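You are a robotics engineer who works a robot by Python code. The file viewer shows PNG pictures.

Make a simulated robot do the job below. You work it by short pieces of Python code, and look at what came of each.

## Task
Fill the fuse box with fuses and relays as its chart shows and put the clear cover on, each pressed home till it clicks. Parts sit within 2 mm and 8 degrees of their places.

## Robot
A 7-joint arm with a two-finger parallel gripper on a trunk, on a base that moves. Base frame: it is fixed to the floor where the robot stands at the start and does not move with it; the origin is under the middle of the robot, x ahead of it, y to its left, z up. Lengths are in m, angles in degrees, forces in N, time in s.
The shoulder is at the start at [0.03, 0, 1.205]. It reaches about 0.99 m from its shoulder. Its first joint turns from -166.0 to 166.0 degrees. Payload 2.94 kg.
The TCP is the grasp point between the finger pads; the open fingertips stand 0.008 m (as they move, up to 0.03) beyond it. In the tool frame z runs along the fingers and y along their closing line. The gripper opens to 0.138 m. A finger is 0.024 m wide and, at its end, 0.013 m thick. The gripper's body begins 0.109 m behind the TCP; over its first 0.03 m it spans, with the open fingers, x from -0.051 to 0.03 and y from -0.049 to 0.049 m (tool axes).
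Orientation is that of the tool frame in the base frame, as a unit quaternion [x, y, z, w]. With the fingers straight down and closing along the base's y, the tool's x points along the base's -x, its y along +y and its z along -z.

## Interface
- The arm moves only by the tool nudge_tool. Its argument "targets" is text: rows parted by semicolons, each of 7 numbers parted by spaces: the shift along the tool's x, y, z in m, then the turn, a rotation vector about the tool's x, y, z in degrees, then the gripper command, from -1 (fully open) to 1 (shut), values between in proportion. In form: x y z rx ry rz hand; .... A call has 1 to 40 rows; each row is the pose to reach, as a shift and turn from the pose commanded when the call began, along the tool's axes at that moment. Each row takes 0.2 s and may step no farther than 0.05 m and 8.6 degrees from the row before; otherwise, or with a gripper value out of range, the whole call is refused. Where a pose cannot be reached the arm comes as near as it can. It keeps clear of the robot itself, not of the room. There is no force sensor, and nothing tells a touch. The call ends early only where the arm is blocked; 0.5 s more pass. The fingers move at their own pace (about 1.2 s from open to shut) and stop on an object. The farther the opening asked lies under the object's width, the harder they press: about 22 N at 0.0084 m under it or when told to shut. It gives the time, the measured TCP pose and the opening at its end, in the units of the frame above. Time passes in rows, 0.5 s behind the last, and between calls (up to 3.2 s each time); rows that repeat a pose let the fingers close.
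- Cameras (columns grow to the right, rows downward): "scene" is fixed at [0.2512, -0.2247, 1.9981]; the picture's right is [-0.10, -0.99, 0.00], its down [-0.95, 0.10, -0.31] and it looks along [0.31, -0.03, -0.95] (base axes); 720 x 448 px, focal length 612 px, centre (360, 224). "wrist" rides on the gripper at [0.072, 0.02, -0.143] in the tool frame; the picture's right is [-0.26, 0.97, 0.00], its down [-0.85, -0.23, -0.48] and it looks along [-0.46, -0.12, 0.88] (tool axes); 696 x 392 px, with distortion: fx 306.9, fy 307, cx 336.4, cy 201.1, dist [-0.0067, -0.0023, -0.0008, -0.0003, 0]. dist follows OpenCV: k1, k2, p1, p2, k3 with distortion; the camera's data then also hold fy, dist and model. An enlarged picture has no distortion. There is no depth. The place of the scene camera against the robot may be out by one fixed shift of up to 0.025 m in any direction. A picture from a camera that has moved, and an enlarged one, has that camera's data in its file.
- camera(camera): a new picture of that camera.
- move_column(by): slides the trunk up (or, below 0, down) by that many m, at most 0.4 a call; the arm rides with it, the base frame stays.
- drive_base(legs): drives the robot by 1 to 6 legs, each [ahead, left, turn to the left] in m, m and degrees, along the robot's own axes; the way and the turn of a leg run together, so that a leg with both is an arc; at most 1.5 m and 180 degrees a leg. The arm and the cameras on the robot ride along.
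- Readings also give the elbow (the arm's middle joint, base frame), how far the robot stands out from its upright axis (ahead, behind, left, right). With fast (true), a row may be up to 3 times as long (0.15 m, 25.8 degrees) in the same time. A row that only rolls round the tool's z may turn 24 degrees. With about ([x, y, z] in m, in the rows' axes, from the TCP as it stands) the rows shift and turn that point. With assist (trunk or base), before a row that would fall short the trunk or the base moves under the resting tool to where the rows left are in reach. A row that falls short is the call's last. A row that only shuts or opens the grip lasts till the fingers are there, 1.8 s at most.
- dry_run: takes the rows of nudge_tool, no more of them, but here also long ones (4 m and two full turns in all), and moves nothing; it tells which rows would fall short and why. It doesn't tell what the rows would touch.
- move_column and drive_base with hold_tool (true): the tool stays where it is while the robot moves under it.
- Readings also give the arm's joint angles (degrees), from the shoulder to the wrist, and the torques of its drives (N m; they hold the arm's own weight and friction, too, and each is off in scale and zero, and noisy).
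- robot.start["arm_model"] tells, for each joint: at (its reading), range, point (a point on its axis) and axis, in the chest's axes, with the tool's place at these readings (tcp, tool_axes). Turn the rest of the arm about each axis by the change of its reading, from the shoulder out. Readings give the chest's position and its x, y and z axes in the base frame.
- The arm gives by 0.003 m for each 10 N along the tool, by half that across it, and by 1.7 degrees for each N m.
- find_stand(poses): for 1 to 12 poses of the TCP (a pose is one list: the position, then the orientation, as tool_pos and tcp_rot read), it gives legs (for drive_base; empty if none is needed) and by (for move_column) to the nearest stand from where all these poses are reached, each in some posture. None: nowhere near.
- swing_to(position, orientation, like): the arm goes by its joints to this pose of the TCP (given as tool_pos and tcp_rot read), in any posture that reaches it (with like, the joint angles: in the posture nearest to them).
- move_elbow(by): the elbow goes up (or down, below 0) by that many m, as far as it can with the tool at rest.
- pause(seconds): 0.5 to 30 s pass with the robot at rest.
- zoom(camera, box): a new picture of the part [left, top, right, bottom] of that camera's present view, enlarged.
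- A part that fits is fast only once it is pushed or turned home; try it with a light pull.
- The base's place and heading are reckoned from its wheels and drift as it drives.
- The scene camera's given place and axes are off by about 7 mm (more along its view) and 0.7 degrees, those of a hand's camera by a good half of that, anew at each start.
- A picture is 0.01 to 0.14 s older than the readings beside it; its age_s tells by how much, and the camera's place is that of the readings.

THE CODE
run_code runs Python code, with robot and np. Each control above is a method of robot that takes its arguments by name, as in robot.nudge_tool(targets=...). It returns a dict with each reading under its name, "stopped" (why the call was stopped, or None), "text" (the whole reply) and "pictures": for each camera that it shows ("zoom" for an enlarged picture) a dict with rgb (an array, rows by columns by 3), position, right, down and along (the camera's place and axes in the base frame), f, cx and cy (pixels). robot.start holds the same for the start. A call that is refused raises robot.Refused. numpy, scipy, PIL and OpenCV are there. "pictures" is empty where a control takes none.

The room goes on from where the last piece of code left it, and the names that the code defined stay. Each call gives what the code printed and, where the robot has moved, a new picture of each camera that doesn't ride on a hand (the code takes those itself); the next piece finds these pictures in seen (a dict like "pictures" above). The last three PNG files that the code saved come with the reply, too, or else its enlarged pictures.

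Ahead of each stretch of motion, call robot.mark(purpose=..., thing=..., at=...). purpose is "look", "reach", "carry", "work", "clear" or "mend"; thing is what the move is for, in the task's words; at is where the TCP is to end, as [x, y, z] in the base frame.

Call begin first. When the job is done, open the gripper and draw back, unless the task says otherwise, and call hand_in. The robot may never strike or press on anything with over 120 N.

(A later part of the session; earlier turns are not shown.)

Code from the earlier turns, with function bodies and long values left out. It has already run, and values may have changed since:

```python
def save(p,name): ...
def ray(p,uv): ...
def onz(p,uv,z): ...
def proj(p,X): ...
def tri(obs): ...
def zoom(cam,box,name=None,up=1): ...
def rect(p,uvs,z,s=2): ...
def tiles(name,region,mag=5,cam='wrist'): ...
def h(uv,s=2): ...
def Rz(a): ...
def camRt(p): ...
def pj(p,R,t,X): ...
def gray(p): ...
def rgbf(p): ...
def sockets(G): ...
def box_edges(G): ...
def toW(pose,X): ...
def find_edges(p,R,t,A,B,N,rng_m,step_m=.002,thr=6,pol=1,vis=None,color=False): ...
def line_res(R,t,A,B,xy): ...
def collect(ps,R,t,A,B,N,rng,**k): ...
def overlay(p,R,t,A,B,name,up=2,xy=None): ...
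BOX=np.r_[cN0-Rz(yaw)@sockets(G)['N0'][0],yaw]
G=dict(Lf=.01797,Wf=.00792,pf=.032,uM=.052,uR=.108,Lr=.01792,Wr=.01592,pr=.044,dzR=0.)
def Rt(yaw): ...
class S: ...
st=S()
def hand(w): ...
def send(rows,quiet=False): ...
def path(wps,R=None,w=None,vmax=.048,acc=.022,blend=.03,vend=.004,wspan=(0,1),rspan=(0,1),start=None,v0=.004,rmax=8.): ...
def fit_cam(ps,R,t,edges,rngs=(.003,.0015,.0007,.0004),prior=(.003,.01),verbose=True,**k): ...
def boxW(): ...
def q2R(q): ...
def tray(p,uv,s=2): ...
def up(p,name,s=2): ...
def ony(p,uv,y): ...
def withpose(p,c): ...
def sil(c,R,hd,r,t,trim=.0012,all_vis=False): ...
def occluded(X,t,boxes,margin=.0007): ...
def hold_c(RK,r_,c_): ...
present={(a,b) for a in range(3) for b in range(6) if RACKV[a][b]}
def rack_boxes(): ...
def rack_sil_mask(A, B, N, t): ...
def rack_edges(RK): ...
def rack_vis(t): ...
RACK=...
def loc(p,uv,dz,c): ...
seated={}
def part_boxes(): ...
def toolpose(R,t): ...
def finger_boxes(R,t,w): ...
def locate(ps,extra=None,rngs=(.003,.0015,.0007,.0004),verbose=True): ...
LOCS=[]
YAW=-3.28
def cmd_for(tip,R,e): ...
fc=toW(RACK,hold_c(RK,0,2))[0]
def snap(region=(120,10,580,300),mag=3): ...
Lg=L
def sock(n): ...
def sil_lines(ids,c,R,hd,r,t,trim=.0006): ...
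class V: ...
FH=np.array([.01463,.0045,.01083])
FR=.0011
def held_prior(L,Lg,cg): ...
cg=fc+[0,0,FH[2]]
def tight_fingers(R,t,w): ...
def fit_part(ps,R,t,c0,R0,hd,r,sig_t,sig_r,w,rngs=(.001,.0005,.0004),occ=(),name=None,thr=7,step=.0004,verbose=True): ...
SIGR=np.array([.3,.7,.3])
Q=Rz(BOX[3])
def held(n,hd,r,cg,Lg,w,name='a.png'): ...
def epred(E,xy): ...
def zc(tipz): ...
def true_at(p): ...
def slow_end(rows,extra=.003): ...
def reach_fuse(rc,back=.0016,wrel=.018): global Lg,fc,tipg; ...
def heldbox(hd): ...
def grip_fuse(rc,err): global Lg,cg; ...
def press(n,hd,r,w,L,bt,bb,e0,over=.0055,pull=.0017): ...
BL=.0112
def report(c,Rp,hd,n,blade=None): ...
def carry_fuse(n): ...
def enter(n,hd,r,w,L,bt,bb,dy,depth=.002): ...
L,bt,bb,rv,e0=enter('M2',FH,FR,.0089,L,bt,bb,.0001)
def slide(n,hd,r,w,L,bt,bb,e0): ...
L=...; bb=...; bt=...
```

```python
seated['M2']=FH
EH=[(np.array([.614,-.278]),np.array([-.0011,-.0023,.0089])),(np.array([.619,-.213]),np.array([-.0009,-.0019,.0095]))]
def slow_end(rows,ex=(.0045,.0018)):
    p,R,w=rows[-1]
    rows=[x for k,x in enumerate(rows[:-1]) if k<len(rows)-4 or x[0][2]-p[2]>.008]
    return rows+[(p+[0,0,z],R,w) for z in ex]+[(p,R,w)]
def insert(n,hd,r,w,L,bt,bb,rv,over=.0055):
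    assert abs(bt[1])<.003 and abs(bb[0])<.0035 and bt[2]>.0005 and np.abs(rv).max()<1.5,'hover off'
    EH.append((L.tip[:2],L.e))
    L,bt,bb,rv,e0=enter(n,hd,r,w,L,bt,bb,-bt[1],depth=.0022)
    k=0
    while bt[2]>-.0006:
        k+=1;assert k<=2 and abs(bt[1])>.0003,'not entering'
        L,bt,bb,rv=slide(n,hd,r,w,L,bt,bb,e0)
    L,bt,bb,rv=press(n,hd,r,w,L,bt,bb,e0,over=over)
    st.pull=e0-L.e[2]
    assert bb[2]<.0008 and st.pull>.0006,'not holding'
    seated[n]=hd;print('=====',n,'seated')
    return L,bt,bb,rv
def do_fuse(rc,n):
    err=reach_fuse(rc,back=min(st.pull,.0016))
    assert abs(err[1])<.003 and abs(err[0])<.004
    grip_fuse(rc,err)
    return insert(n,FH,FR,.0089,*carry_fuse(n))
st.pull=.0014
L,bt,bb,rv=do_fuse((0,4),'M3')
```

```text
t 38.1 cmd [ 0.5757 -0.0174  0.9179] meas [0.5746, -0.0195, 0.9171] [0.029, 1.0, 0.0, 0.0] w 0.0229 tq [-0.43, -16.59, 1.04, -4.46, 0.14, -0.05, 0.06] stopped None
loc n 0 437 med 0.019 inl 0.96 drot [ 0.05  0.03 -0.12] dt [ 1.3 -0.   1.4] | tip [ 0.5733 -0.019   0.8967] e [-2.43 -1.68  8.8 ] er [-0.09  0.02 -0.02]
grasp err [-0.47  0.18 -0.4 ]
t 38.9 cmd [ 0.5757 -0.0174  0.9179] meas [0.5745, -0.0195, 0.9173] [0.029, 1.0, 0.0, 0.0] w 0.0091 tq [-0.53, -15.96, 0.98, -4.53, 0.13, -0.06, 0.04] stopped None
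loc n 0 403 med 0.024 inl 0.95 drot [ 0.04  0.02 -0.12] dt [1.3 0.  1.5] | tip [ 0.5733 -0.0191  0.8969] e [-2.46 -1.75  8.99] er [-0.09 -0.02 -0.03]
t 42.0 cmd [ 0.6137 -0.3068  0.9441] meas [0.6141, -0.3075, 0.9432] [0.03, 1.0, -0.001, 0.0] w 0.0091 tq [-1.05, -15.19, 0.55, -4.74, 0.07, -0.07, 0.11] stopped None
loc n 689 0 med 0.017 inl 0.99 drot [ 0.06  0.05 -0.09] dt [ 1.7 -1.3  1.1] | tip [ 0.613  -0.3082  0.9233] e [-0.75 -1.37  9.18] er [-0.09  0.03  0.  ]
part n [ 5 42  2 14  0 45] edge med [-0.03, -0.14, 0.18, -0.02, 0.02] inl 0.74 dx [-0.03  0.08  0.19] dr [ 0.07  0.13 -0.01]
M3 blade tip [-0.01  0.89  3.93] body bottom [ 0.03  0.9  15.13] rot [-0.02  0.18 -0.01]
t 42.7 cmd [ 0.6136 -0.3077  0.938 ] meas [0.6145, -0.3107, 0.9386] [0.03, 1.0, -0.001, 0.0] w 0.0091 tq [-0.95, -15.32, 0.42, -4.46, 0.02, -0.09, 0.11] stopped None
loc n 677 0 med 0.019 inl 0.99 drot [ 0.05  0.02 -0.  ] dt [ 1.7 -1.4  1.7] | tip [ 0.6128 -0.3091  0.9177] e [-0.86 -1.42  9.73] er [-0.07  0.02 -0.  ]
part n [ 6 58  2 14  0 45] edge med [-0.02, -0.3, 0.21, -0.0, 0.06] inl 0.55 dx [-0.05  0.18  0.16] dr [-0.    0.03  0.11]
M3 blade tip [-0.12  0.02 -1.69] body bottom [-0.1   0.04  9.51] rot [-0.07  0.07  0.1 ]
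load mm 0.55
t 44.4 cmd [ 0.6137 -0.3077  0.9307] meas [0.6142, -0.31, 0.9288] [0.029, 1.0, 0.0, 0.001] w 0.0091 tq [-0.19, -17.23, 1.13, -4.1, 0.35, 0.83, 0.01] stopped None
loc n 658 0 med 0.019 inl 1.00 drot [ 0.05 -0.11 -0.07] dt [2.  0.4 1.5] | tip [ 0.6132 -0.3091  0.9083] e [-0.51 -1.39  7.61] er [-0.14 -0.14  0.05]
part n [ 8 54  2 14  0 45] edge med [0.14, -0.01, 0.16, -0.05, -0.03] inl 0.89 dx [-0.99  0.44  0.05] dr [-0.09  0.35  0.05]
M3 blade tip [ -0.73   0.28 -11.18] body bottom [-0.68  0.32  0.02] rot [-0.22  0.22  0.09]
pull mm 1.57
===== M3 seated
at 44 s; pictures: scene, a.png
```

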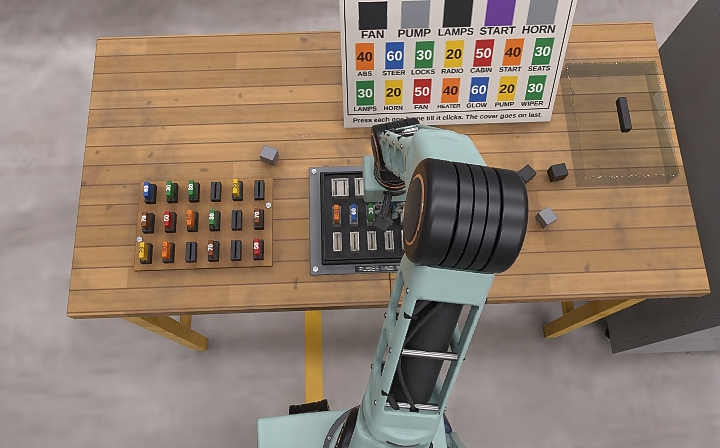

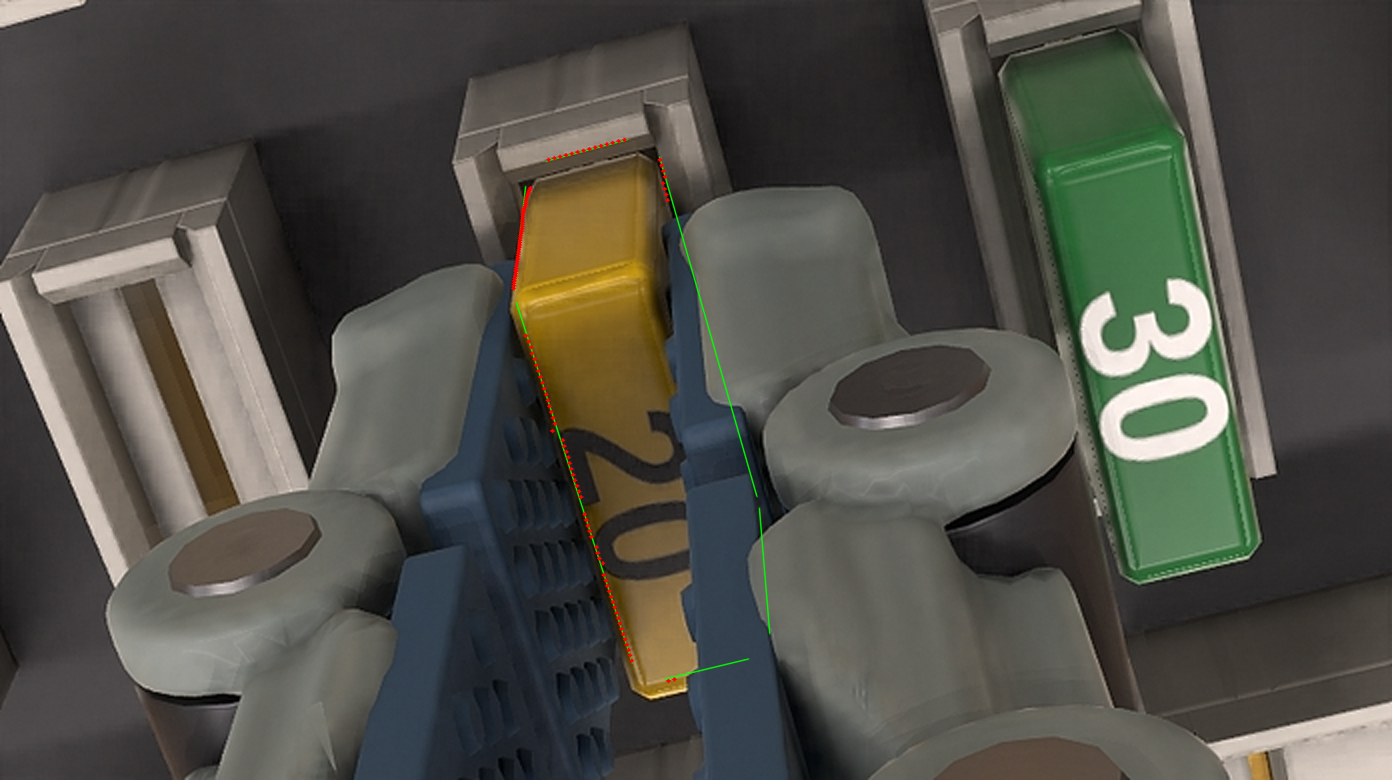

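```python
def held(n,hd,r,cg,Lg,w,name='a.png'):
    ps=snap((100,20,540,300));L=locate(ps,extra=heldbox(hd))
    assert L.inl>.8,'locate poor'
    zh=zoom('wrist',[265,132,415,220])
    c0,R0=held_prior(L,Lg,cg)
    c,Rp=fit_part([zh],L.R,L.t,c0,R0,hd,r,np.array([.0005,.0004,.0003]),SIGR,w,name=name,rngs=(.0006,.0004))
    return (L,)+report(c,Rp,hd,n)
import shutil
L,bt,bb,rv=do_fuse((0,5),'M4');shutil.copy('a.png','b.png')
L,bt,bb,rv=do_fuse((1,2),'M5')
```

```text
t 48.0 cmd [ 0.5737 -0.0594  0.9181] meas [0.5757, -0.0606, 0.9173] [0.03, 1.0, -0.001, 0.0] w 0.0224 tq [-0.94, -15.25, 0.71, -3.99, 0.02, -0.11, 0.11] stopped None
loc n 33 379 med 0.022 inl 0.97 drot [-0.05  0.01  0.01] dt [1.1 0.6 0.7] | tip [ 0.5728 -0.0601  0.8972] e [-0.85 -0.75  9.11] er [-0.12 -0.02 -0.05]
grasp err [1.39 1.08 0.15]
t 48.6 cmd [ 0.5726 -0.0601  0.918 ] meas [0.5726, -0.0617, 0.9178] [0.03, 1.0, -0.001, 0.0] w 0.0092 tq [-0.61, -15.01, 0.89, -4.71, 0.12, 0.06, 0.07] stopped None
loc n 36 374 med 0.023 inl 0.96 drot [ 0.02  0.06 -0.11] dt [0.5 0.3 1.5] | tip [ 0.5714 -0.0622  0.8971] e [-1.16 -2.03  9.14] er [-0.11 -0.03 -0.04]
t 51.7 cmd [ 0.6122 -0.3395  0.9442] meas [0.6147, -0.3415, 0.9435] [0.03, 1.0, -0.001, 0.0] w 0.0092 tq [-0.87, -15.36, 0.64, -4.98, 0.03, -0.08, 0.11] stopped None
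loc n 600 0 med 0.021 inl 0.98 drot [ 0.06  0.02 -0.01] dt [ 1.6 -1.3  1.2] | tip [ 0.6114 -0.3412  0.9236] e [-0.88 -1.68  9.44] er [-0.17  0.03 -0.02]
part n [ 7 59  2 14  0 43] edge med [-0.02, -0.21, 0.2, -0.02, 0.15] inl 0.38 dx [0.17 0.21 0.1 ] dr [0.01 0.02 0.1 ]
M4 blade tip [-0.11 -0.05  3.9 ] body bottom [-0.09 -0.02 15.1 ] rot [-0.16  0.07  0.07]
t 52.5 cmd [ 0.6123 -0.3394  0.9381] meas [0.6131, -0.3413, 0.9391] [0.03, 1.0, -0.001, 0.001] w 0.0092 tq [-0.57, -14.05, 0.48, -4.53, 0.02, -0.11, 0.09] stopped None
loc n 592 0 med 0.021 inl 0.99 drot [-0.04 -0.01 -0.08] dt [ 2.  -0.5  0.7] | tip [ 0.6117 -0.3413  0.9174] e [-0.63 -1.84  9.28] er [-0.18 -0.04 -0.  ]
part n [ 3 61  2 13  0 45] edge med [-0.04, -0.14, 0.21, -0.01, 0.17] inl 0.53 dx [0.16 0.28 0.09] dr [-0.02  0.05  0.1 ]
M4 blade tip [ 0.22 -0.1  -2.37] body bottom [ 0.23 -0.06  8.83] rot [-0.2   0.03  0.09]
load mm -0.16
t 54.0 cmd [ 0.6122 -0.3394  0.9308] meas [0.613, -0.3414, 0.9292] [0.029, 1.0, -0.001, 0.001] w 0.0092 tq [0.07, -16.35, 0.63, -3.77, 0.26, 0.82, 0.01] stopped None
loc n 542 0 med 0.020 inl 0.99 drot [-0.06  0.09 -0.12] dt [ 1.9 -0.2  0.7] | tip [ 0.6118 -0.3412  0.9086] e [-0.43 -1.72  7.77] er [-0.21 -0.19  0.05]
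part n [ 6 58  2 14  0 45] edge med [-0.02, -0.18, 0.07, 0.06, 0.2] inl 0.30 dx [0.31 0.26 0.11] dr [-0.04  0.04  0.13]
M4 blade tip [  0.52   0.   -11.14] body bottom [0.49 0.05 0.06] rot [-0.24 -0.13  0.18]
pull mm 1.66
===== M4 seated
t 58.2 cmd [0.6401 0.0626 0.9182] meas [0.6425, 0.0603, 0.9189] [0.028, 1.0, -0.001, -0.001] w 0.0219 tq [-0.54, -19.96, 1.65, -5.6, 0.1, -0.14, 0.08] stopped None
loc n 0 869 med 0.027 inl 0.96 drot [ 0. -0. -0.] dt [ 2.3 -0.2  2.5] | tip [0.6397 0.0606 0.8979] e [-0.42 -1.96  9.68] er [-0.19  0.18 -0.01]
grasp err [ 1.27 -0.43  0.86]
t 58.9 cmd [0.6392 0.0629 0.9176] meas [0.6404, 0.0611, 0.9175] [0.028, 1.0, -0.001, -0.001] w 0.0091 tq [-0.5, -19.15, 1.69, -5.65, 0.14, -0.02, 0.06] stopped None
loc n 0 898 med 0.030 inl 0.96 drot [ 0.08  0.02 -0.17] dt [1.8 0.1 1.6] | tip [0.6386 0.0607 0.8972] e [-0.59 -2.29  9.66] er [-0.17  0.13 -0.01]
t 62.8 cmd [ 0.6105 -0.3713  0.9441] meas [0.6115, -0.3727, 0.9432] [0.028, 1.0, -0.001, -0.001] w 0.0091 tq [-1.02, -15.16, 0.48, -5.35, 0.04, -0.08, 0.09] stopped None
loc n 486 0 med 0.022 inl 0.98 drot [-0.05 -0.01 -0.01] dt [ 1.8 -0.1  1.1] | tip [ 0.6093 -0.3724  0.9233] e [-1.21 -1.1   9.24] er [-0.21  0.1   0.02]
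part n [ 4 35  3 13  0 42] edge med [-0.0, 0.02, -0.05, 0.0, -0.03] inl 0.73 dx [-0.46  0.24 -0.17] dr [ 0.07 -0.21 -0.07]
M5 blade tip [-0.94  0.64  3.21] body bottom [-0.99  0.67 14.41] rot [-0.14 -0.24 -0.05]
t 63.5 cmd [ 0.6112 -0.372   0.9387] meas [0.6116, -0.3726, 0.9395] [0.028, 1.0, 0.0, -0.001] w 0.0091 tq [0.73, -14.34, 0.01, -4.9, -0.16, -0.12, 0.02] stopped None
loc n 485 0 med 0.023 inl 0.98 drot [ 0.01 -0.08 -0.15] dt [1.7 0.5 0.2] | tip [ 0.6105 -0.3733  0.9191] e [-0.67 -1.25 10.45] er [-0.07  0.12  0.04]
part n [ 9 40  3 13  0 45] edge med [-0.03, 0.16, -0.04, 0.01, -0.01] inl 0.67 dx [-0.51  0.33 -0.13] dr [ 0.15 -0.32 -0.08]
M5 blade tip [ 0.34  0.05 -0.96] body bottom [ 0.28  0.03 10.24] rot [ 0.07 -0.33 -0.04]
load mm 1.21
t 65.3 cmd [ 0.6111 -0.372   0.9313] meas [0.6133, -0.3734, 0.9315] [0.028, 1.0, 0.0, -0.001] w 0.0091 tq [0.72, -17.76, -0.18, -5.42, -0.23, 0.28, 0.0] stopped None
loc n 406 0 med 0.024 inl 0.99 drot [ 0.06 -0.09 -0.18] dt [2.3 0.2 1.4] | tip [ 0.6101 -0.3732  0.9105] e [-0.95 -1.21  9.14] er [0.01 0.06 0.02]
part n [ 9 61  3 14  0 45] edge med [-0.03, -0.04, -0.05, 0.02, 0.03] inl 0.75 dx [-0.49  0.36 -0.16] dr [ 0.1  -0.39 -0.02]
M5 blade tip [-0.01  0.11 -9.62] body bottom [-0.1   0.09  1.58] rot [ 0.11 -0.45 -0.  ]
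pull mm 0.10
Traceback (most recent call last):
  File "code42", line 11, in <module>
    L,bt,bb,rv=do_fuse((1,2),'M5')
               ~~~~~~~^^^^^^^^^^^^
  File "code41", line 25, in do_fuse
    return insert(n,FH,FR,.0089,*carry_fuse(n))
  File "code41", line 18, in insert
    assert bb[2]<.0008 and st.pull>.0006,'not holding'
           ^^^^^^^^^^^^^^^^^^^^^^^^^^^^^
AssertionError: not holding
at 65 s; pictures: scene, b.png, a.png
```

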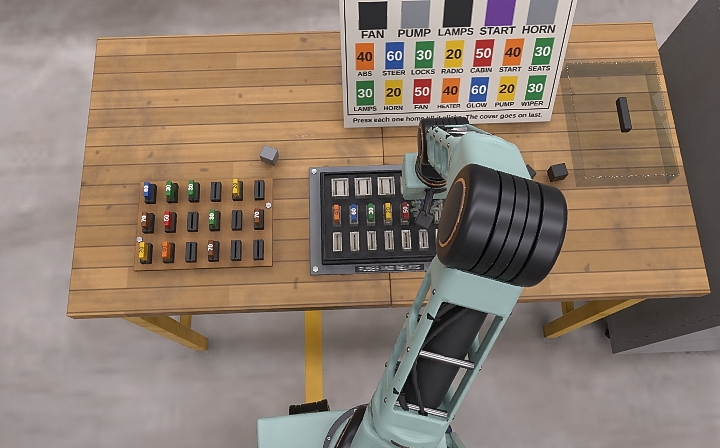

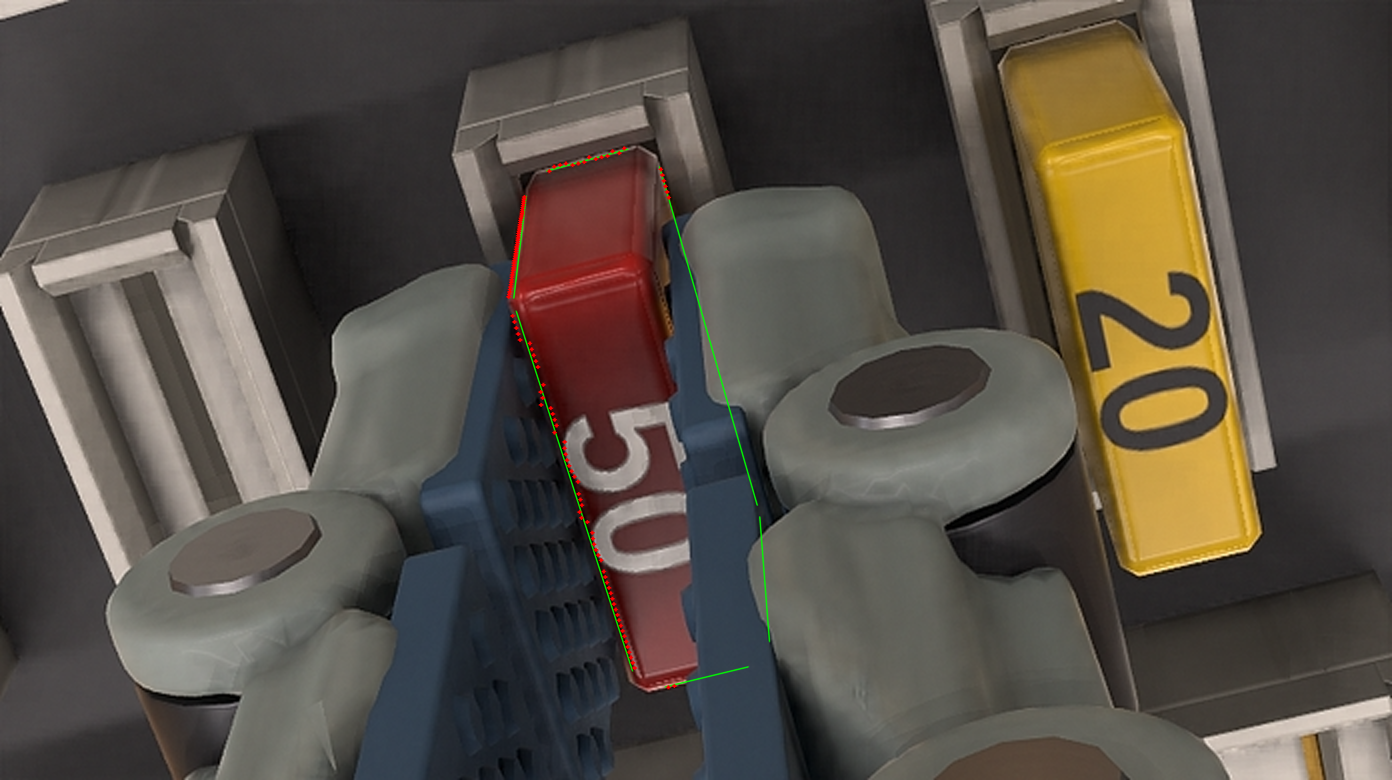

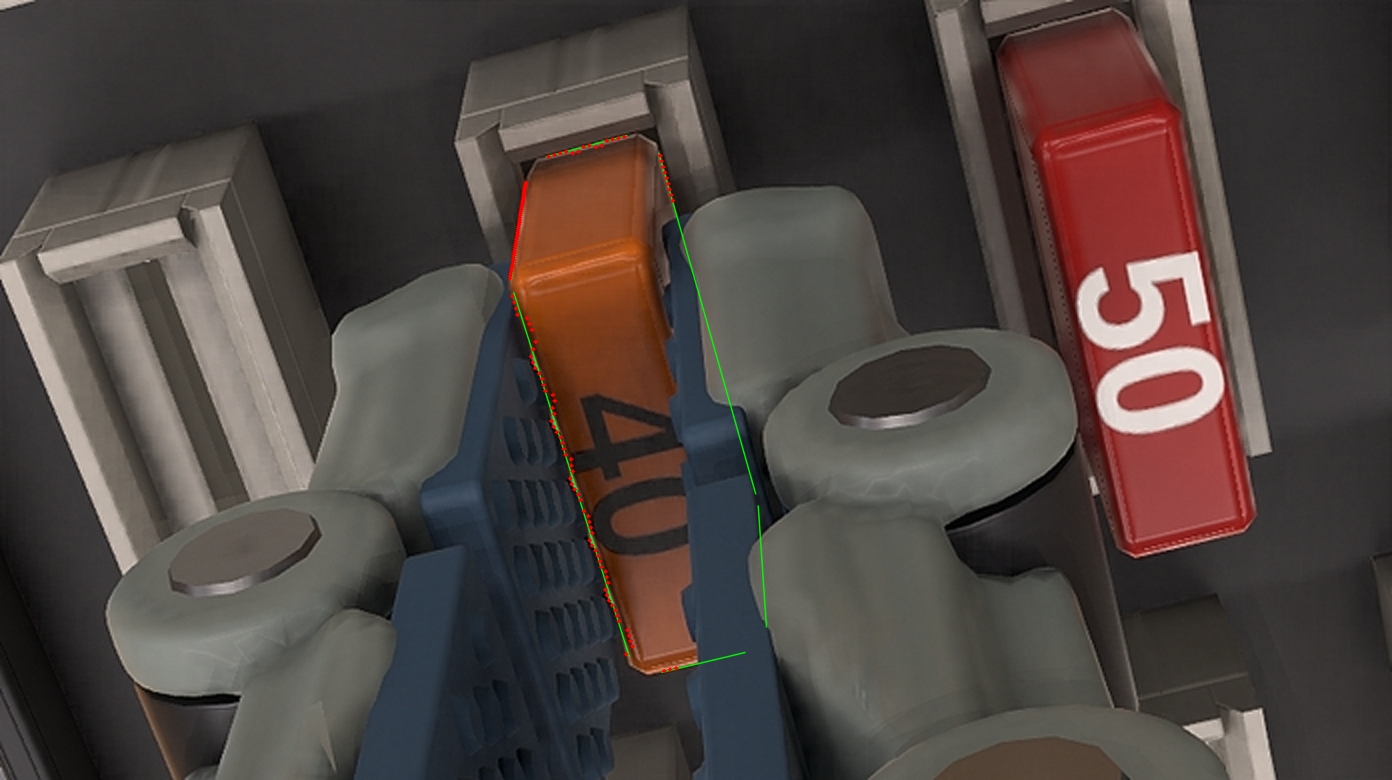

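```python
robot.mark(purpose='work',thing=st.thing,at=true_at(st.p+[0,0,.013]))
p=st.p.copy()
send([(p+[0,0,z],st.R,0) for z in (.004,.010,.0135)])
L,bt,bb,rv=held('M5',FH,FR,cg,Lg,.0089)
assert bt[2]>.001
L,bt,bb,rv,e0=enter('M5',FH,FR,.0089,L,bt,bb,-bt[1],depth=.0022)
if bt[2]<-.0006:
    home=st.p-[0,0,bb[2]-(L.e[2]-e0)]
    send([(home+[0,0,z],st.R,0) for z in [.005,.001,-.0035,-.0075]])
    L,bt,bb,rv=held('M5',FH,FR,cg,Lg,.0089);print('load',(L.e[2]-e0)*1000)
```

```text
t 66.6 cmd [ 0.6111 -0.372   0.9448] meas [0.6134, -0.373, 0.9451] [0.028, 1.0, -0.001, -0.001] w 0.0091 tq [-0.62, -15.0, 0.64, -5.01, 0.07, -0.02, 0.04] stopped None
loc n 490 0 med 0.022 inl 0.98 drot [ 0.06  0.01 -0.08] dt [ 2.  -0.2  0.9] | tip [ 0.6105 -0.3734  0.9244] e [-0.6  -1.42  9.53] er [-0.2   0.1   0.01]
part n [ 3 32  3 14  0 43] edge med [-0.03, -0.04, -0.05, 0.01, 0.0] inl 0.68 dx [-0.48  0.27 -0.17] dr [ 0.07 -0.25 -0.04]
M5 blade tip [ 0.29 -0.26  4.26] body bottom [ 0.23 -0.23 15.46] rot [-0.14 -0.29 -0.04]
t 67.3 cmd [ 0.6109 -0.3718  0.9384] meas [0.6124, -0.3734, 0.939] [0.028, 1.0, -0.002, -0.002] w 0.0091 tq [-1.28, -14.47, 1.27, -4.95, 0.35, -0.26, 0.07] stopped None
loc n 476 0 med 0.023 inl 0.98 drot [-0.03  0.01 -0.17] dt [2.1 0.9 1.2] | tip [ 0.61   -0.3731  0.9184] e [-0.96 -1.33 10.05] er [-0.32  0.22  0.02]
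part n [ 5 45  3 14  0 42] edge med [-0.03, 0.14, -0.04, 0.01, -0.0] inl 0.66 dx [-0.5   0.32 -0.14] dr [ 0.12 -0.31 -0.07]
M5 blade tip [-0.29  0.1  -1.65] body bottom [-0.33  0.14  9.55] rot [-0.21 -0.23 -0.05]
load mm 0.53
t 68.4 cmd [ 0.6109 -0.3718  0.9218] meas [0.611, -0.3724, 0.9298] [0.028, 1.0, -0.001, 0.001] w 0.0091 tq [-0.76, -4.86, -0.88, -0.64, -0.01, -0.64, 0.09] stopped None
loc n 407 0 med 0.023 inl 0.99 drot [ 0.02  0.01 -0.07] dt [ 1.4 -1.   1.5] | tip [ 0.6101 -0.373   0.9103] e [-0.8  -1.28 18.45] er [-0.36 -0.21  0.05]
part n [ 9 53  3 14  0 45] edge med [-0.02, -0.09, -0.06, 0.2, 0.02] inl 0.78 dx [-0.45  0.31 -0.18] dr [ 0.07 -0.38 -0.01]
M5 blade tip [ 0.11  0.12 -9.82] body bottom [-0.04  0.17  1.38] rot [-0.28 -0.74  0.04]
load 8.919209583036935
at 68 s; pictures: scene, a.png
```

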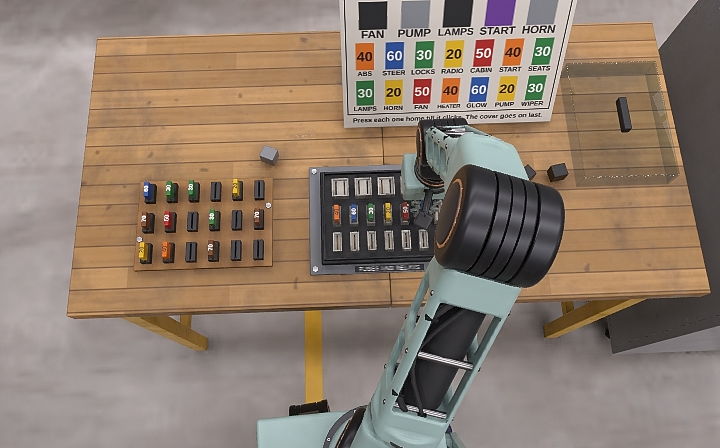

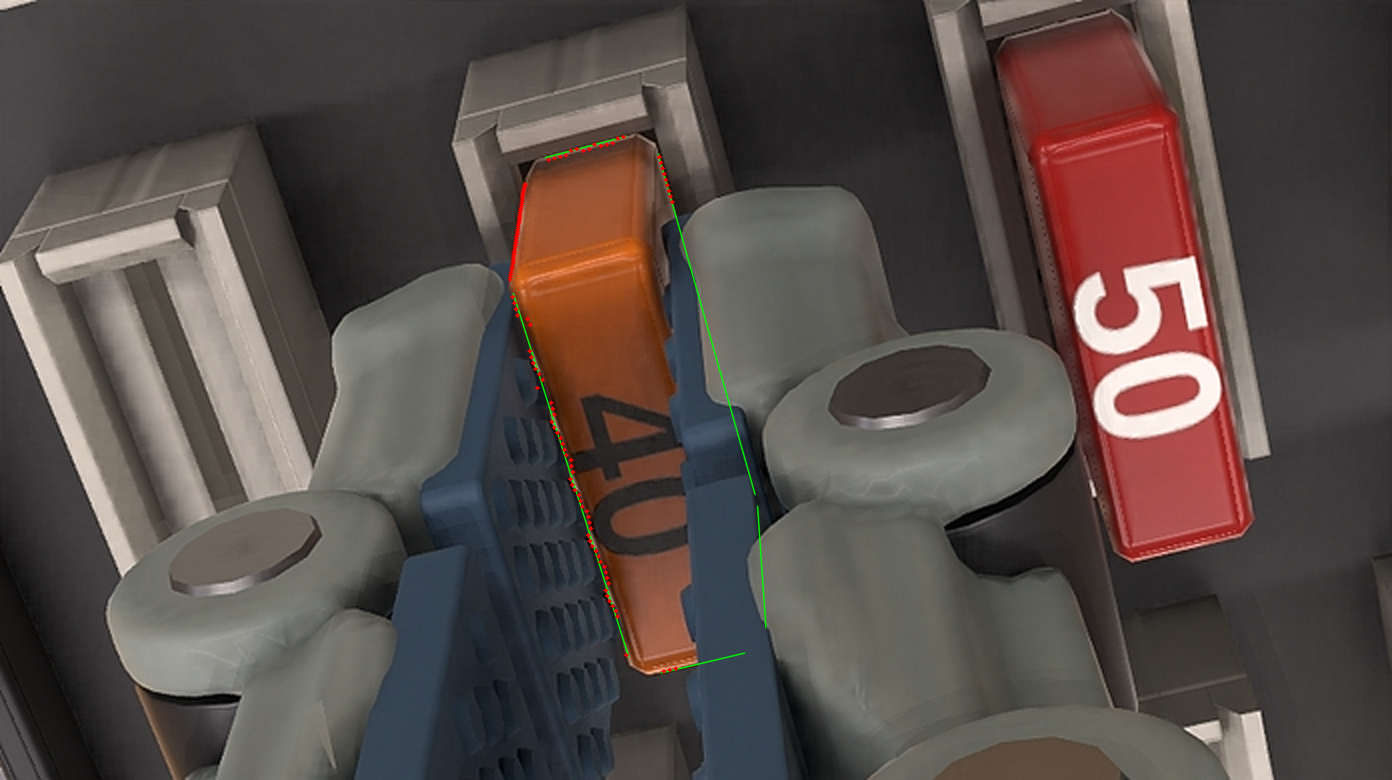

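```python
zh=zoom('wrist',[265,132,415,220]);zh2=zoom('wrist',[290,135,406,215])
c0,R0=held_prior(L,Lg,cg)
c0=c0+R0@[0.00005,.00015,0]
c,Rp=fit_part([zh2,zh],L.R,L.t,c0,R0,FH,FR,np.array([.0002,.0001,.002]),SIGR,.0089,name='b.png',rngs=(.0006,.0004))
report(c,Rp,FH,'M5')
p=st.p.copy()
send([(p+[0,0,z],st.R,0) for z in (.005,.0089,.0106)])
L,bt,bb,rv=held('M5',FH,FR,cg,Lg,.0089);print('pull',(e0-L.e[2])*1000)
```

```text
part n [ 16 111   6  28   0  90] edge med [-0.06, -0.08, 0.01, -0.08, 0.06] inl 0.86 dx [-0.09  0.03 -1.09] dr [ 0.13 -0.05  0.01]
M5 blade tip [ 3.900e-01  1.000e-02 -1.073e+01] body bottom [0.31 0.05 0.47] rot [-0.22 -0.41  0.05]
t 69.2 cmd [ 0.6109 -0.3718  0.9324] meas [0.6111, -0.3724, 0.93] [0.029, 1.0, 0.0, 0.0] w 0.0091 tq [0.04, -16.48, 0.67, -4.11, 0.12, 0.62, 0.1] stopped None
loc n 406 0 med 0.026 inl 0.99 drot [-0.01 -0.02 -0.04] dt [ 0.1 -1.   0.2] | tip [ 0.6102 -0.373   0.9104] e [-0.73 -1.27  7.98] er [-0.22  0.01  0.04]
part n [ 9 55  3 13  0 45] edge med [-0.0, -0.07, -0.04, 0.01, 0.01] inl 0.88 dx [-0.47  0.3  -0.16] dr [ 0.03 -0.25 -0.01]
M5 blade tip [ 0.02  0.15 -9.67] body bottom [-0.05  0.19  1.53] rot [-0.19 -0.37  0.02]
pull 1.548105431914415
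at 69 s; pictures: scene, b.png, a.png
```

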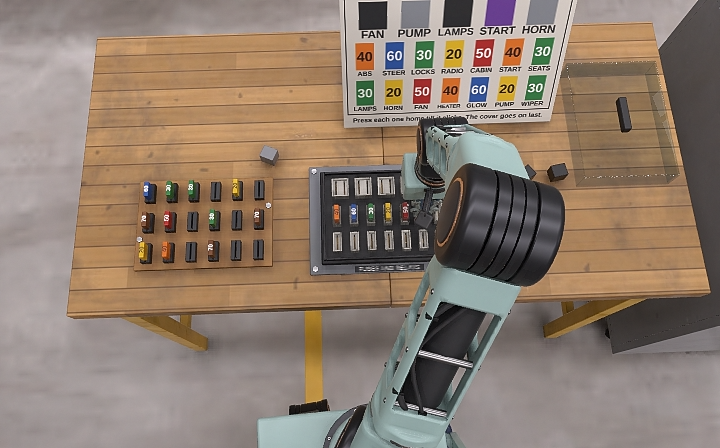

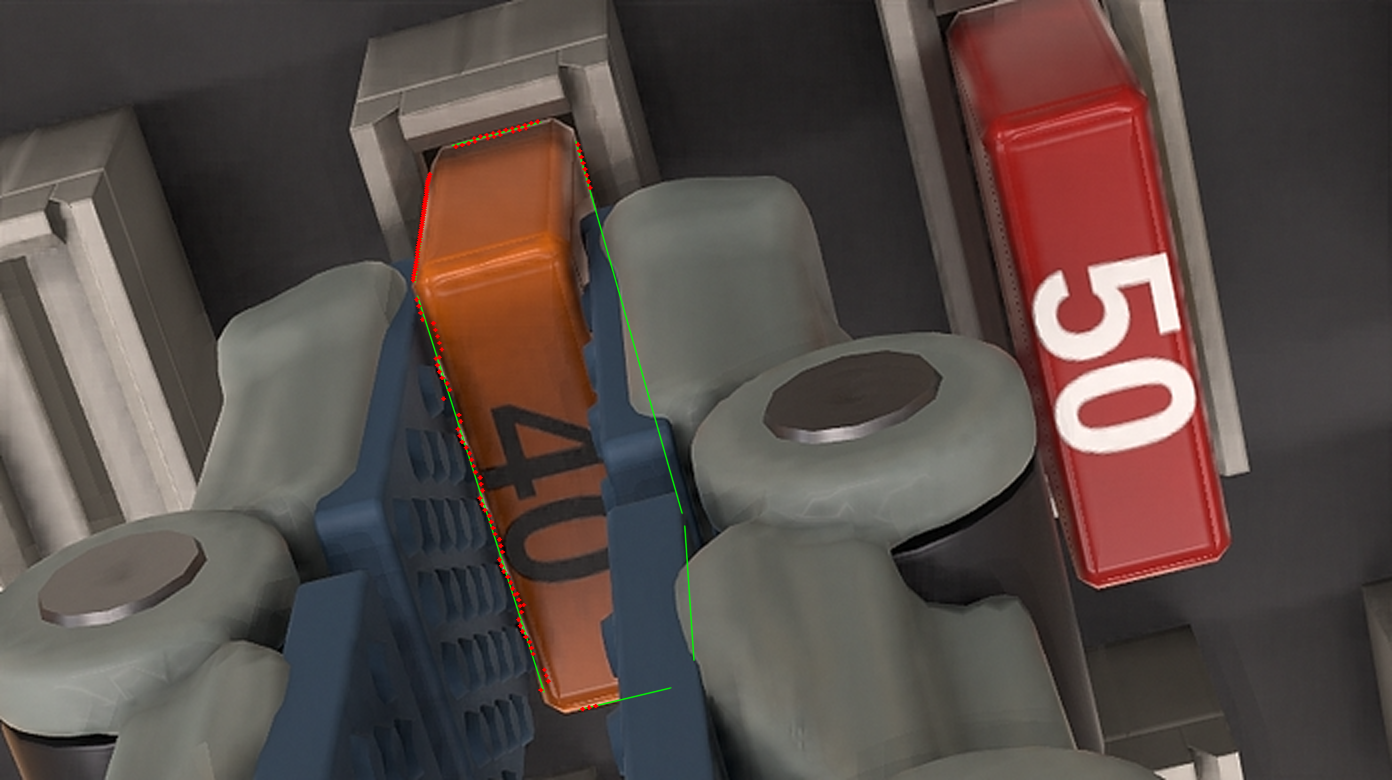

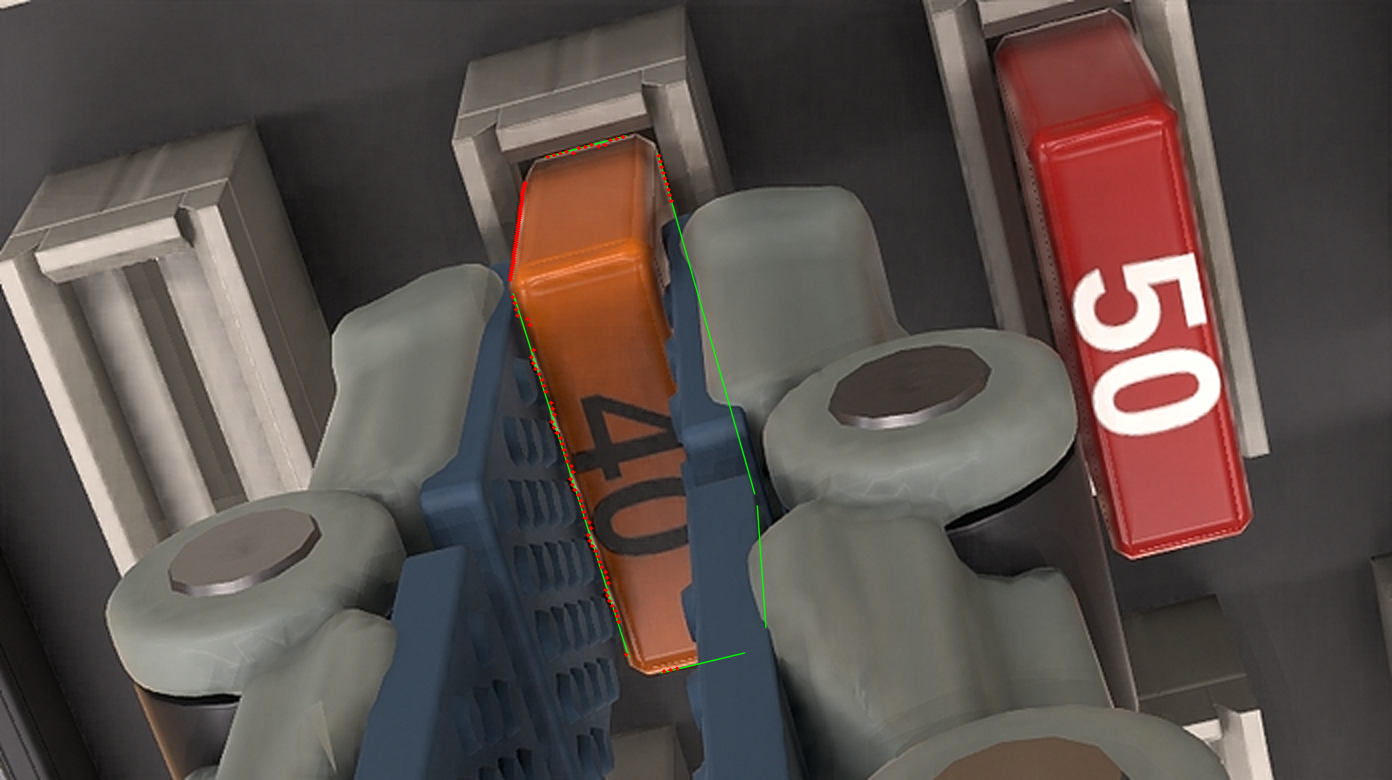

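```python
seated['M5']=FH;st.pull=.0015
def hz(): return [zoom('wrist',[290,135,406,215]),zoom('wrist',[265,128,415,222])]
def grip_fuse(rc,err):
    global Lg,cg
    rows=[];p=st.p.copy()
    if abs(err[1])>.0005 or abs(err[0])>.0015 or abs(err[2])>.0015:
        p=p-Rz(RACK[3])@(err*.8);rows.append((p,st.R,.017))
    rows.append((p,st.R,0.))
    send(rows)
    assert .0080<st.r['gripper_width']<.0097,'grip width'
    Lg=locate(snap((100,20,560,300)));cg=fc+[0,0,FH[2]+.00015]
    present.discard(rc)
    c0,R0=held_prior(Lg,Lg,cg);c0=c0+R0@[0,.00015,0]
    c,Rp=fit_part(hz(),Lg.R,Lg.t,c0,R0,FH,FR,np.array([.0005,.00012,.0001]),SIGR,.0089,rngs=(.0006,.0004),name='c.png')
    st.loc=Lg.Rtool.T@(c-Lg.tip);st.Rl=Lg.Rtool.T@Rp;st.loc0=st.loc.copy()
    print('in hand',(st.loc*1000).round(2))
def held(n,hd,r,cg,Lg,w,name='a.png'):
    ps=snap((100,20,540,300));L=locate(ps,extra=heldbox(hd))
    assert L.inl>.8,'locate poor'
    c0=L.tip+L.Rtool@st.loc;R0=L.Rtool@st.Rl
    c,Rp=fit_part(hz() if hd is FH else hzr(),L.R,L.t,c0,R0,hd,r,np.array([.00012,.0001,.001]),np.array([.2,.5,.2]),w,name=name,rngs=(.0007,.0004) if st.first else (.0004,.0003))
    if st.first: st.loc=L.Rtool.T@(c-L.tip);st.Rl=L.Rtool.T@Rp;st.first=False
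    L.c,L.Rp=c,Rp
    return (L,)+report(c,Rp,hd,n)
def carry_fuse(n):
    cen=sock(n)+[0,0,-.005+.0038+BL+FH[2]];tiph=cen-Rt(YAW)@st.loc
    ph=cmd_for(tiph,Rt(YAW),epred(EH,tiph));z=zc(.970)
    rows=slow_end(path([[st.p[0],st.p[1],z],[ph[0],ph[1],z],ph],Rt(YAW),0.0,blend=[.042,.026],vend=.002,v0=.003))
    robot.mark(purpose='carry',thing=st.thing,at=true_at(ph))
    send(rows);st.first=True
    return held(n,FH,FR,cg,Lg,.0089)
def insert(n,hd,r,w,L,bt,bb,rv,over=.0065):
    assert abs(bt[1])<.003 and abs(bb[0])<.0035 and bt[2]>.0005 and np.abs(rv).max()<1.5,'hover off'
    EH.append((L.tip[:2],L.e))
    L,bt,bb,rv,e0=enter(n,hd,r,w,L,bt,bb,-bt[1],depth=.0025)
    k=0
    while bt[2]>-.0008:
        k+=1;assert k<=2 and abs(bt[1])>.0004,'not entering'
        L,bt,bb,rv=slide(n,hd,r,w,L,bt,bb,e0)
    L,bt,bb,rv=press(n,hd,r,w,L,bt,bb,e0,over=over)
    st.pull=e0-L.e[2]
    assert bb[2]<.0009 and st.pull>.0006,'not holding'
    seated[n]=hd;print('=====',n,'seated')
    return L,bt,bb,rv
def check_seated(L,names,ps=None,hdd=None):
    for n in names:
        hd=seated[n];c0=sock(n)+[0,0,-.005+hd[2]]
        S_=sockets(G)
        occ=[b for b in part_boxes() if np.linalg.norm(b[0]-c0)>.005]+finger_boxes(L.R,L.t,st.r['gripper_width'])
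        rim=[(sock(m)-[0,0,.009],Rz(BOX[3]),np.array([S_[m][1],S_[m][2],.0095])) for m in S_]
        c,Rp=fit_part(ps or L.ps,L.R,L.t,c0,Rz(BOX[3]),hd,FR,np.array([.0004,.00015,.002]),np.array([.4,.4,.4]),None,rngs=(.0008,.0004),occ=occ+rim,verbose=False)
        print('check',n,(Q.T@(c-c0)*1000).round(2),end=' | ')
    print()
L,bt,bb,rv=do_fuse((1,3),'M6')
check_seated(L,['M5','M4','M3','M2'])
```

```text
t 73.5 cmd [0.6374 0.021  0.9176] meas [0.6369, 0.0202, 0.9164] [0.029, 1.0, -0.002, -0.002] w 0.0218 tq [-0.32, -18.92, 1.41, -5.22, 0.13, -0.14, 0.09] stopped None
loc n 0 940 med 0.025 inl 0.98 drot [-0.01  0.06 -0.03] dt [ 0.9 -0.4  0.9] | tip [0.6352 0.02   0.897 ] e [-2.18 -0.97  9.42] er [-0.21  0.25 -0.01]
grasp err [-0.85  0.72 -0.03]
t 74.5 cmd [0.6381 0.0203 0.9176] meas [0.6385, 0.0192, 0.917] [0.029, 1.0, -0.002, -0.002] w 0.0092 tq [-0.62, -18.74, 1.34, -5.57, 0.1, -0.03, 0.05] stopped None
loc n 0 975 med 0.027 inl 0.97 drot [-0.    0.09 -0.07] dt [ 2.7 -0.4  1.2] | tip [0.6364 0.0189 0.897 ] e [-1.7  -1.46  9.37] er [-0.21  0.26 -0.  ]
part n [ 12 122   6   6   0  87] edge med [-0.03, 0.06, -0.1, 0.02, 0.04] inl 0.78 dx [-0.01 -0.03  0.  ] dr [ 0.11 -0.25 -0.01]
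in hand [ 0.36  0.12 -2.54]
t 78.3 cmd [ 0.6093 -0.4037  0.9441] meas [0.6099, -0.4048, 0.9437] [0.029, 1.0, 0.0, 0.0] w 0.0092 tq [-0.3, -15.71, 1.09, -5.07, 0.2, -0.06, 0.03] stopped None
loc n 426 0 med 0.025 inl 0.97 drot [ 0.03  0.08 -0.07] dt [2.8 0.  0.9] | tip [ 0.6079 -0.4051  0.9229] e [-1.4  -1.38  8.87] er [-0.17  0.02  0.05]
part n [ 9 86  6 28  0 88] edge med [-0.07, -0.4, 0.02, -0.11, 0.03] inl 0.65 dx [-0.    0.01  0.45] dr [-0.    0.06  0.03]
M6 blade tip [-0.12 -0.14  3.86] body bottom [-0.2  -0.13 15.06] rot [-0.06 -0.42  0.06]
t 79.1 cmd [ 0.6095 -0.4036  0.9377] meas [0.6106, -0.4056, 0.9368] [0.029, 1.0, -0.001, 0.0] w 0.0092 tq [-0.19, -14.41, 0.79, -4.81, 0.17, -0.05, 0.03] stopped None
loc n 391 0 med 0.025 inl 0.98 drot [-0.12  0.02 -0.12] dt [ 1.  -0.5  1.1] | tip [ 0.6091 -0.405   0.9168] e [-0.32 -1.43  9.12] er [-0.28 -0.03  0.06]
part n [14 44  6 26  0 84] edge med [-0.06, -0.12, 0.03, -0.09, 0.07] inl 0.97 dx [-0.03  0.04  0.04] dr [0.04 0.08 0.02]
M6 blade tip [ 1.06  0.03 -2.21] body bottom [0.99 0.06 8.99] rot [-0.13 -0.4   0.1 ]
load mm 0.25
t 80.6 cmd [ 0.609  -0.4036  0.9307] meas [0.6111, -0.405, 0.9289] [0.029, 1.0, 0.0, 0.001] w 0.0092 tq [0.14, -17.13, 0.83, -3.81, 0.26, 0.84, 0.03] stopped None
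loc n 349 0 med 0.028 inl 0.98 drot [-0.14 -0.09 -0.14] dt [ 1.6 -0.1 -0.1] | tip [ 0.6084 -0.405   0.9085] e [-0.53 -1.39  7.82] er [-0.29 -0.15  0.07]
part n [14 51  6 28  0 85] edge med [-0.05, -0.1, 0.02, 0.09, 0.07] inl 0.95 dx [-0.01  0.05  0.01] dr [ 0.01 -0.03  0.03]
M6 blade tip [  0.47   0.05 -10.58] body bottom [0.35 0.08 0.62] rot [-0.16 -0.63  0.11]
pull mm 1.05
===== M6 seated
check M5 [0.12 0.08 2.57] | check M4 [ 0.26 -0.03  0.26] | check M3 [ 0.31 -0.07  0.46] | check M2 [0. 0. 0.] |
at 81 s; pictures: scene, c.png, a.png
```

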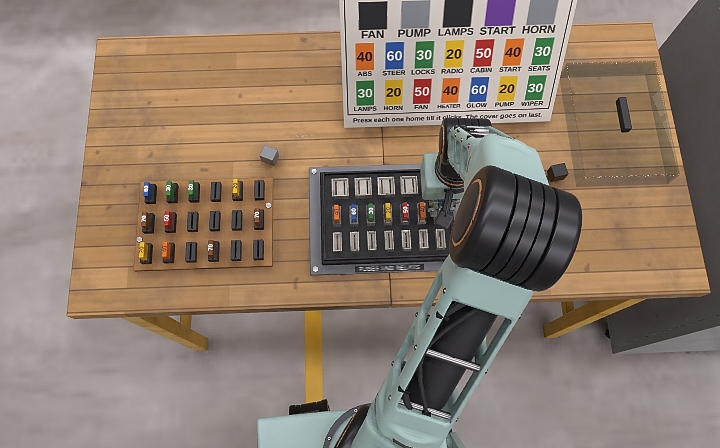

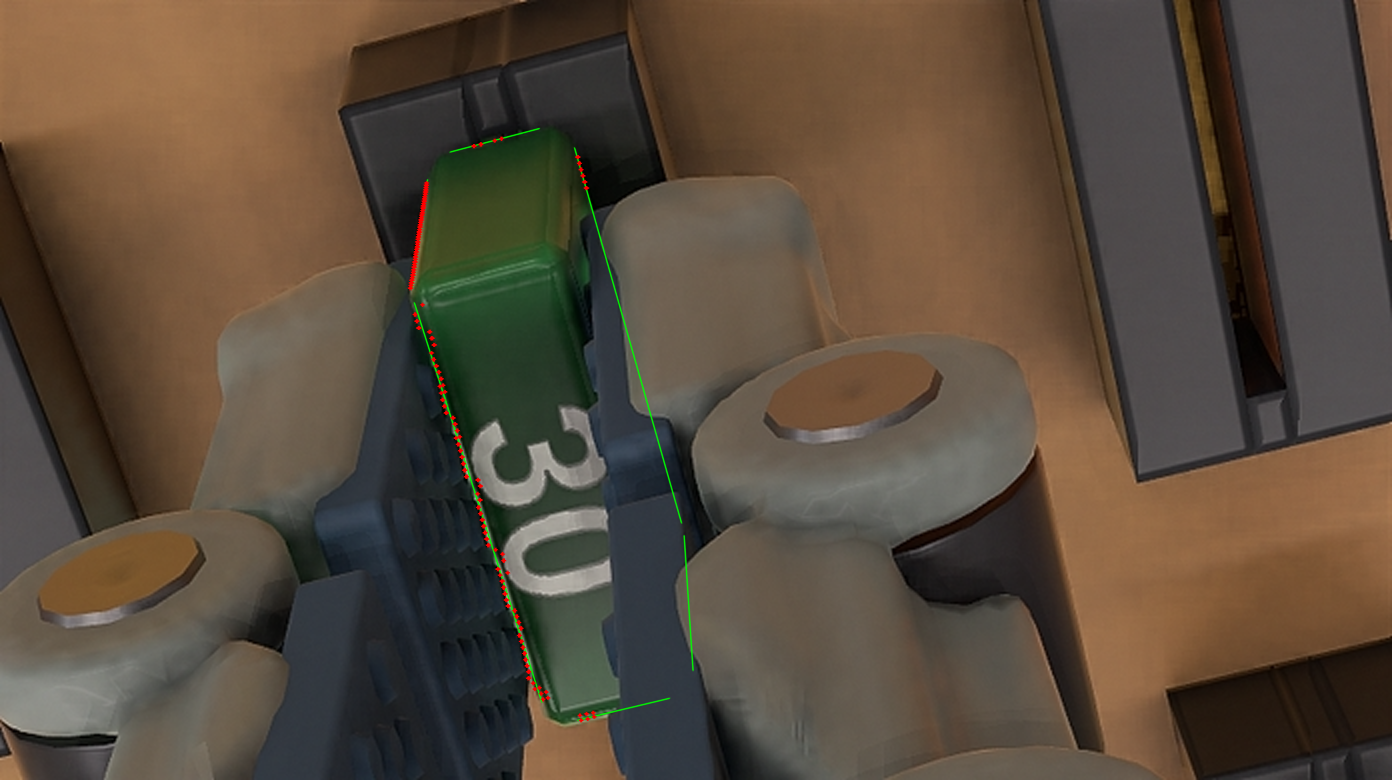

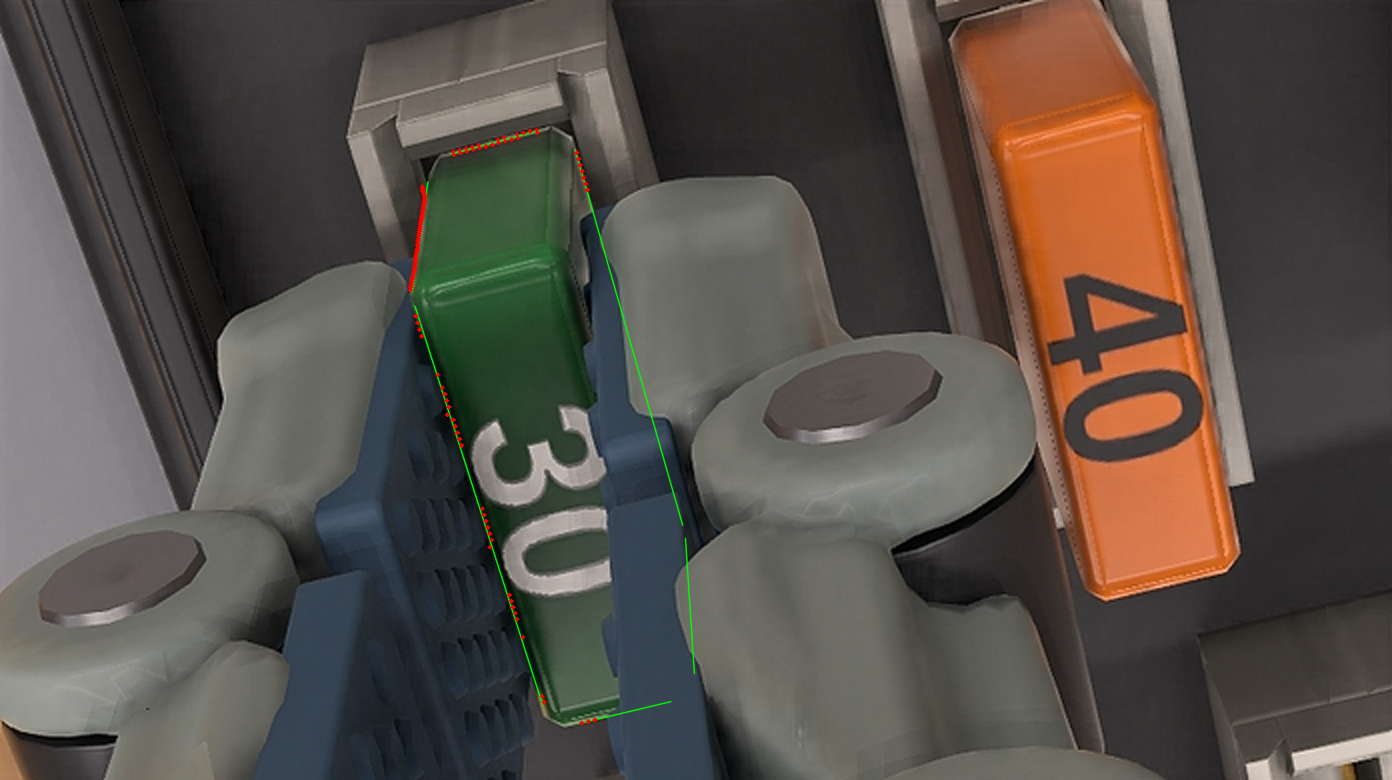

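```python
def zoom_on(L,X,half=.03,name=None):
    c=(np.array(X)-L.t)@L.R;u=336.4+306.9*c[0]/c[2];v=201.1+307*c[1]/c[2];hh=max(33,307*half/c[2]);hw=hh*696/392
    l=min(max(u-hw,0),696-2*hw);t_=min(max(v-hh,0),392-2*hh)
    return zoom('wrist',[l,t_,l+2*hw,t_+2*hh],name,2)
def check_one(L,n,name=None):
    hd=seated[n];c0=sock(n)+[0,0,-.005+hd[2]];S_=sockets(G)
    z_=zoom_on(L,c0,.026)
    occ=[b for b in part_boxes() if np.linalg.norm(b[0]-c0)>.005]+tight_fingers(L.R,L.t,st.r['gripper_width'])
    rim=[(sock(m)-[0,0,.009],Rz(BOX[3]),np.array([S_[m][1],S_[m][2],.0095])) for m in S_]
    c,Rp=fit_part([z_],L.R,L.t,c0,Rz(BOX[3]),hd,FR,np.array([.0003,.00012,.002]),np.array([.3,.3,.3]),None,rngs=(.0008,.0004),occ=occ+rim,name=name)
    print('check',n,(Q.T@(c-c0)*1000).round(2))
check_one(L,'M5','a.png');check_one(L,'M4','b.png');check_one(L,'M3')
```

```text
part n [58  0  0  0  0 36] edge med [-0.18, 0.01] inl 0.61 dx [0.01 0.04 1.42] dr [-0.06 -0.   -0.  ]
check M5 [0.01 0.04 1.42]
part n [58  0 13  0 34 37] edge med [0.03, 0.02, 0.02, -0.01] inl 0.86 dx [ 0.29 -0.08  0.54] dr [ 0.06  0.   -0.02]
check M4 [ 0.29 -0.08  0.54]
part n [62  0 14  0 36 37] edge med [0.0, 0.01, 0.06, -0.02] inl 0.97 dx [ 0.3  -0.07  0.51] dr [ 0.02 -0.01 -0.09]
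check M3 [ 0.3  -0.07  0.51]
at 81 s; pictures: a.png, b.png
```

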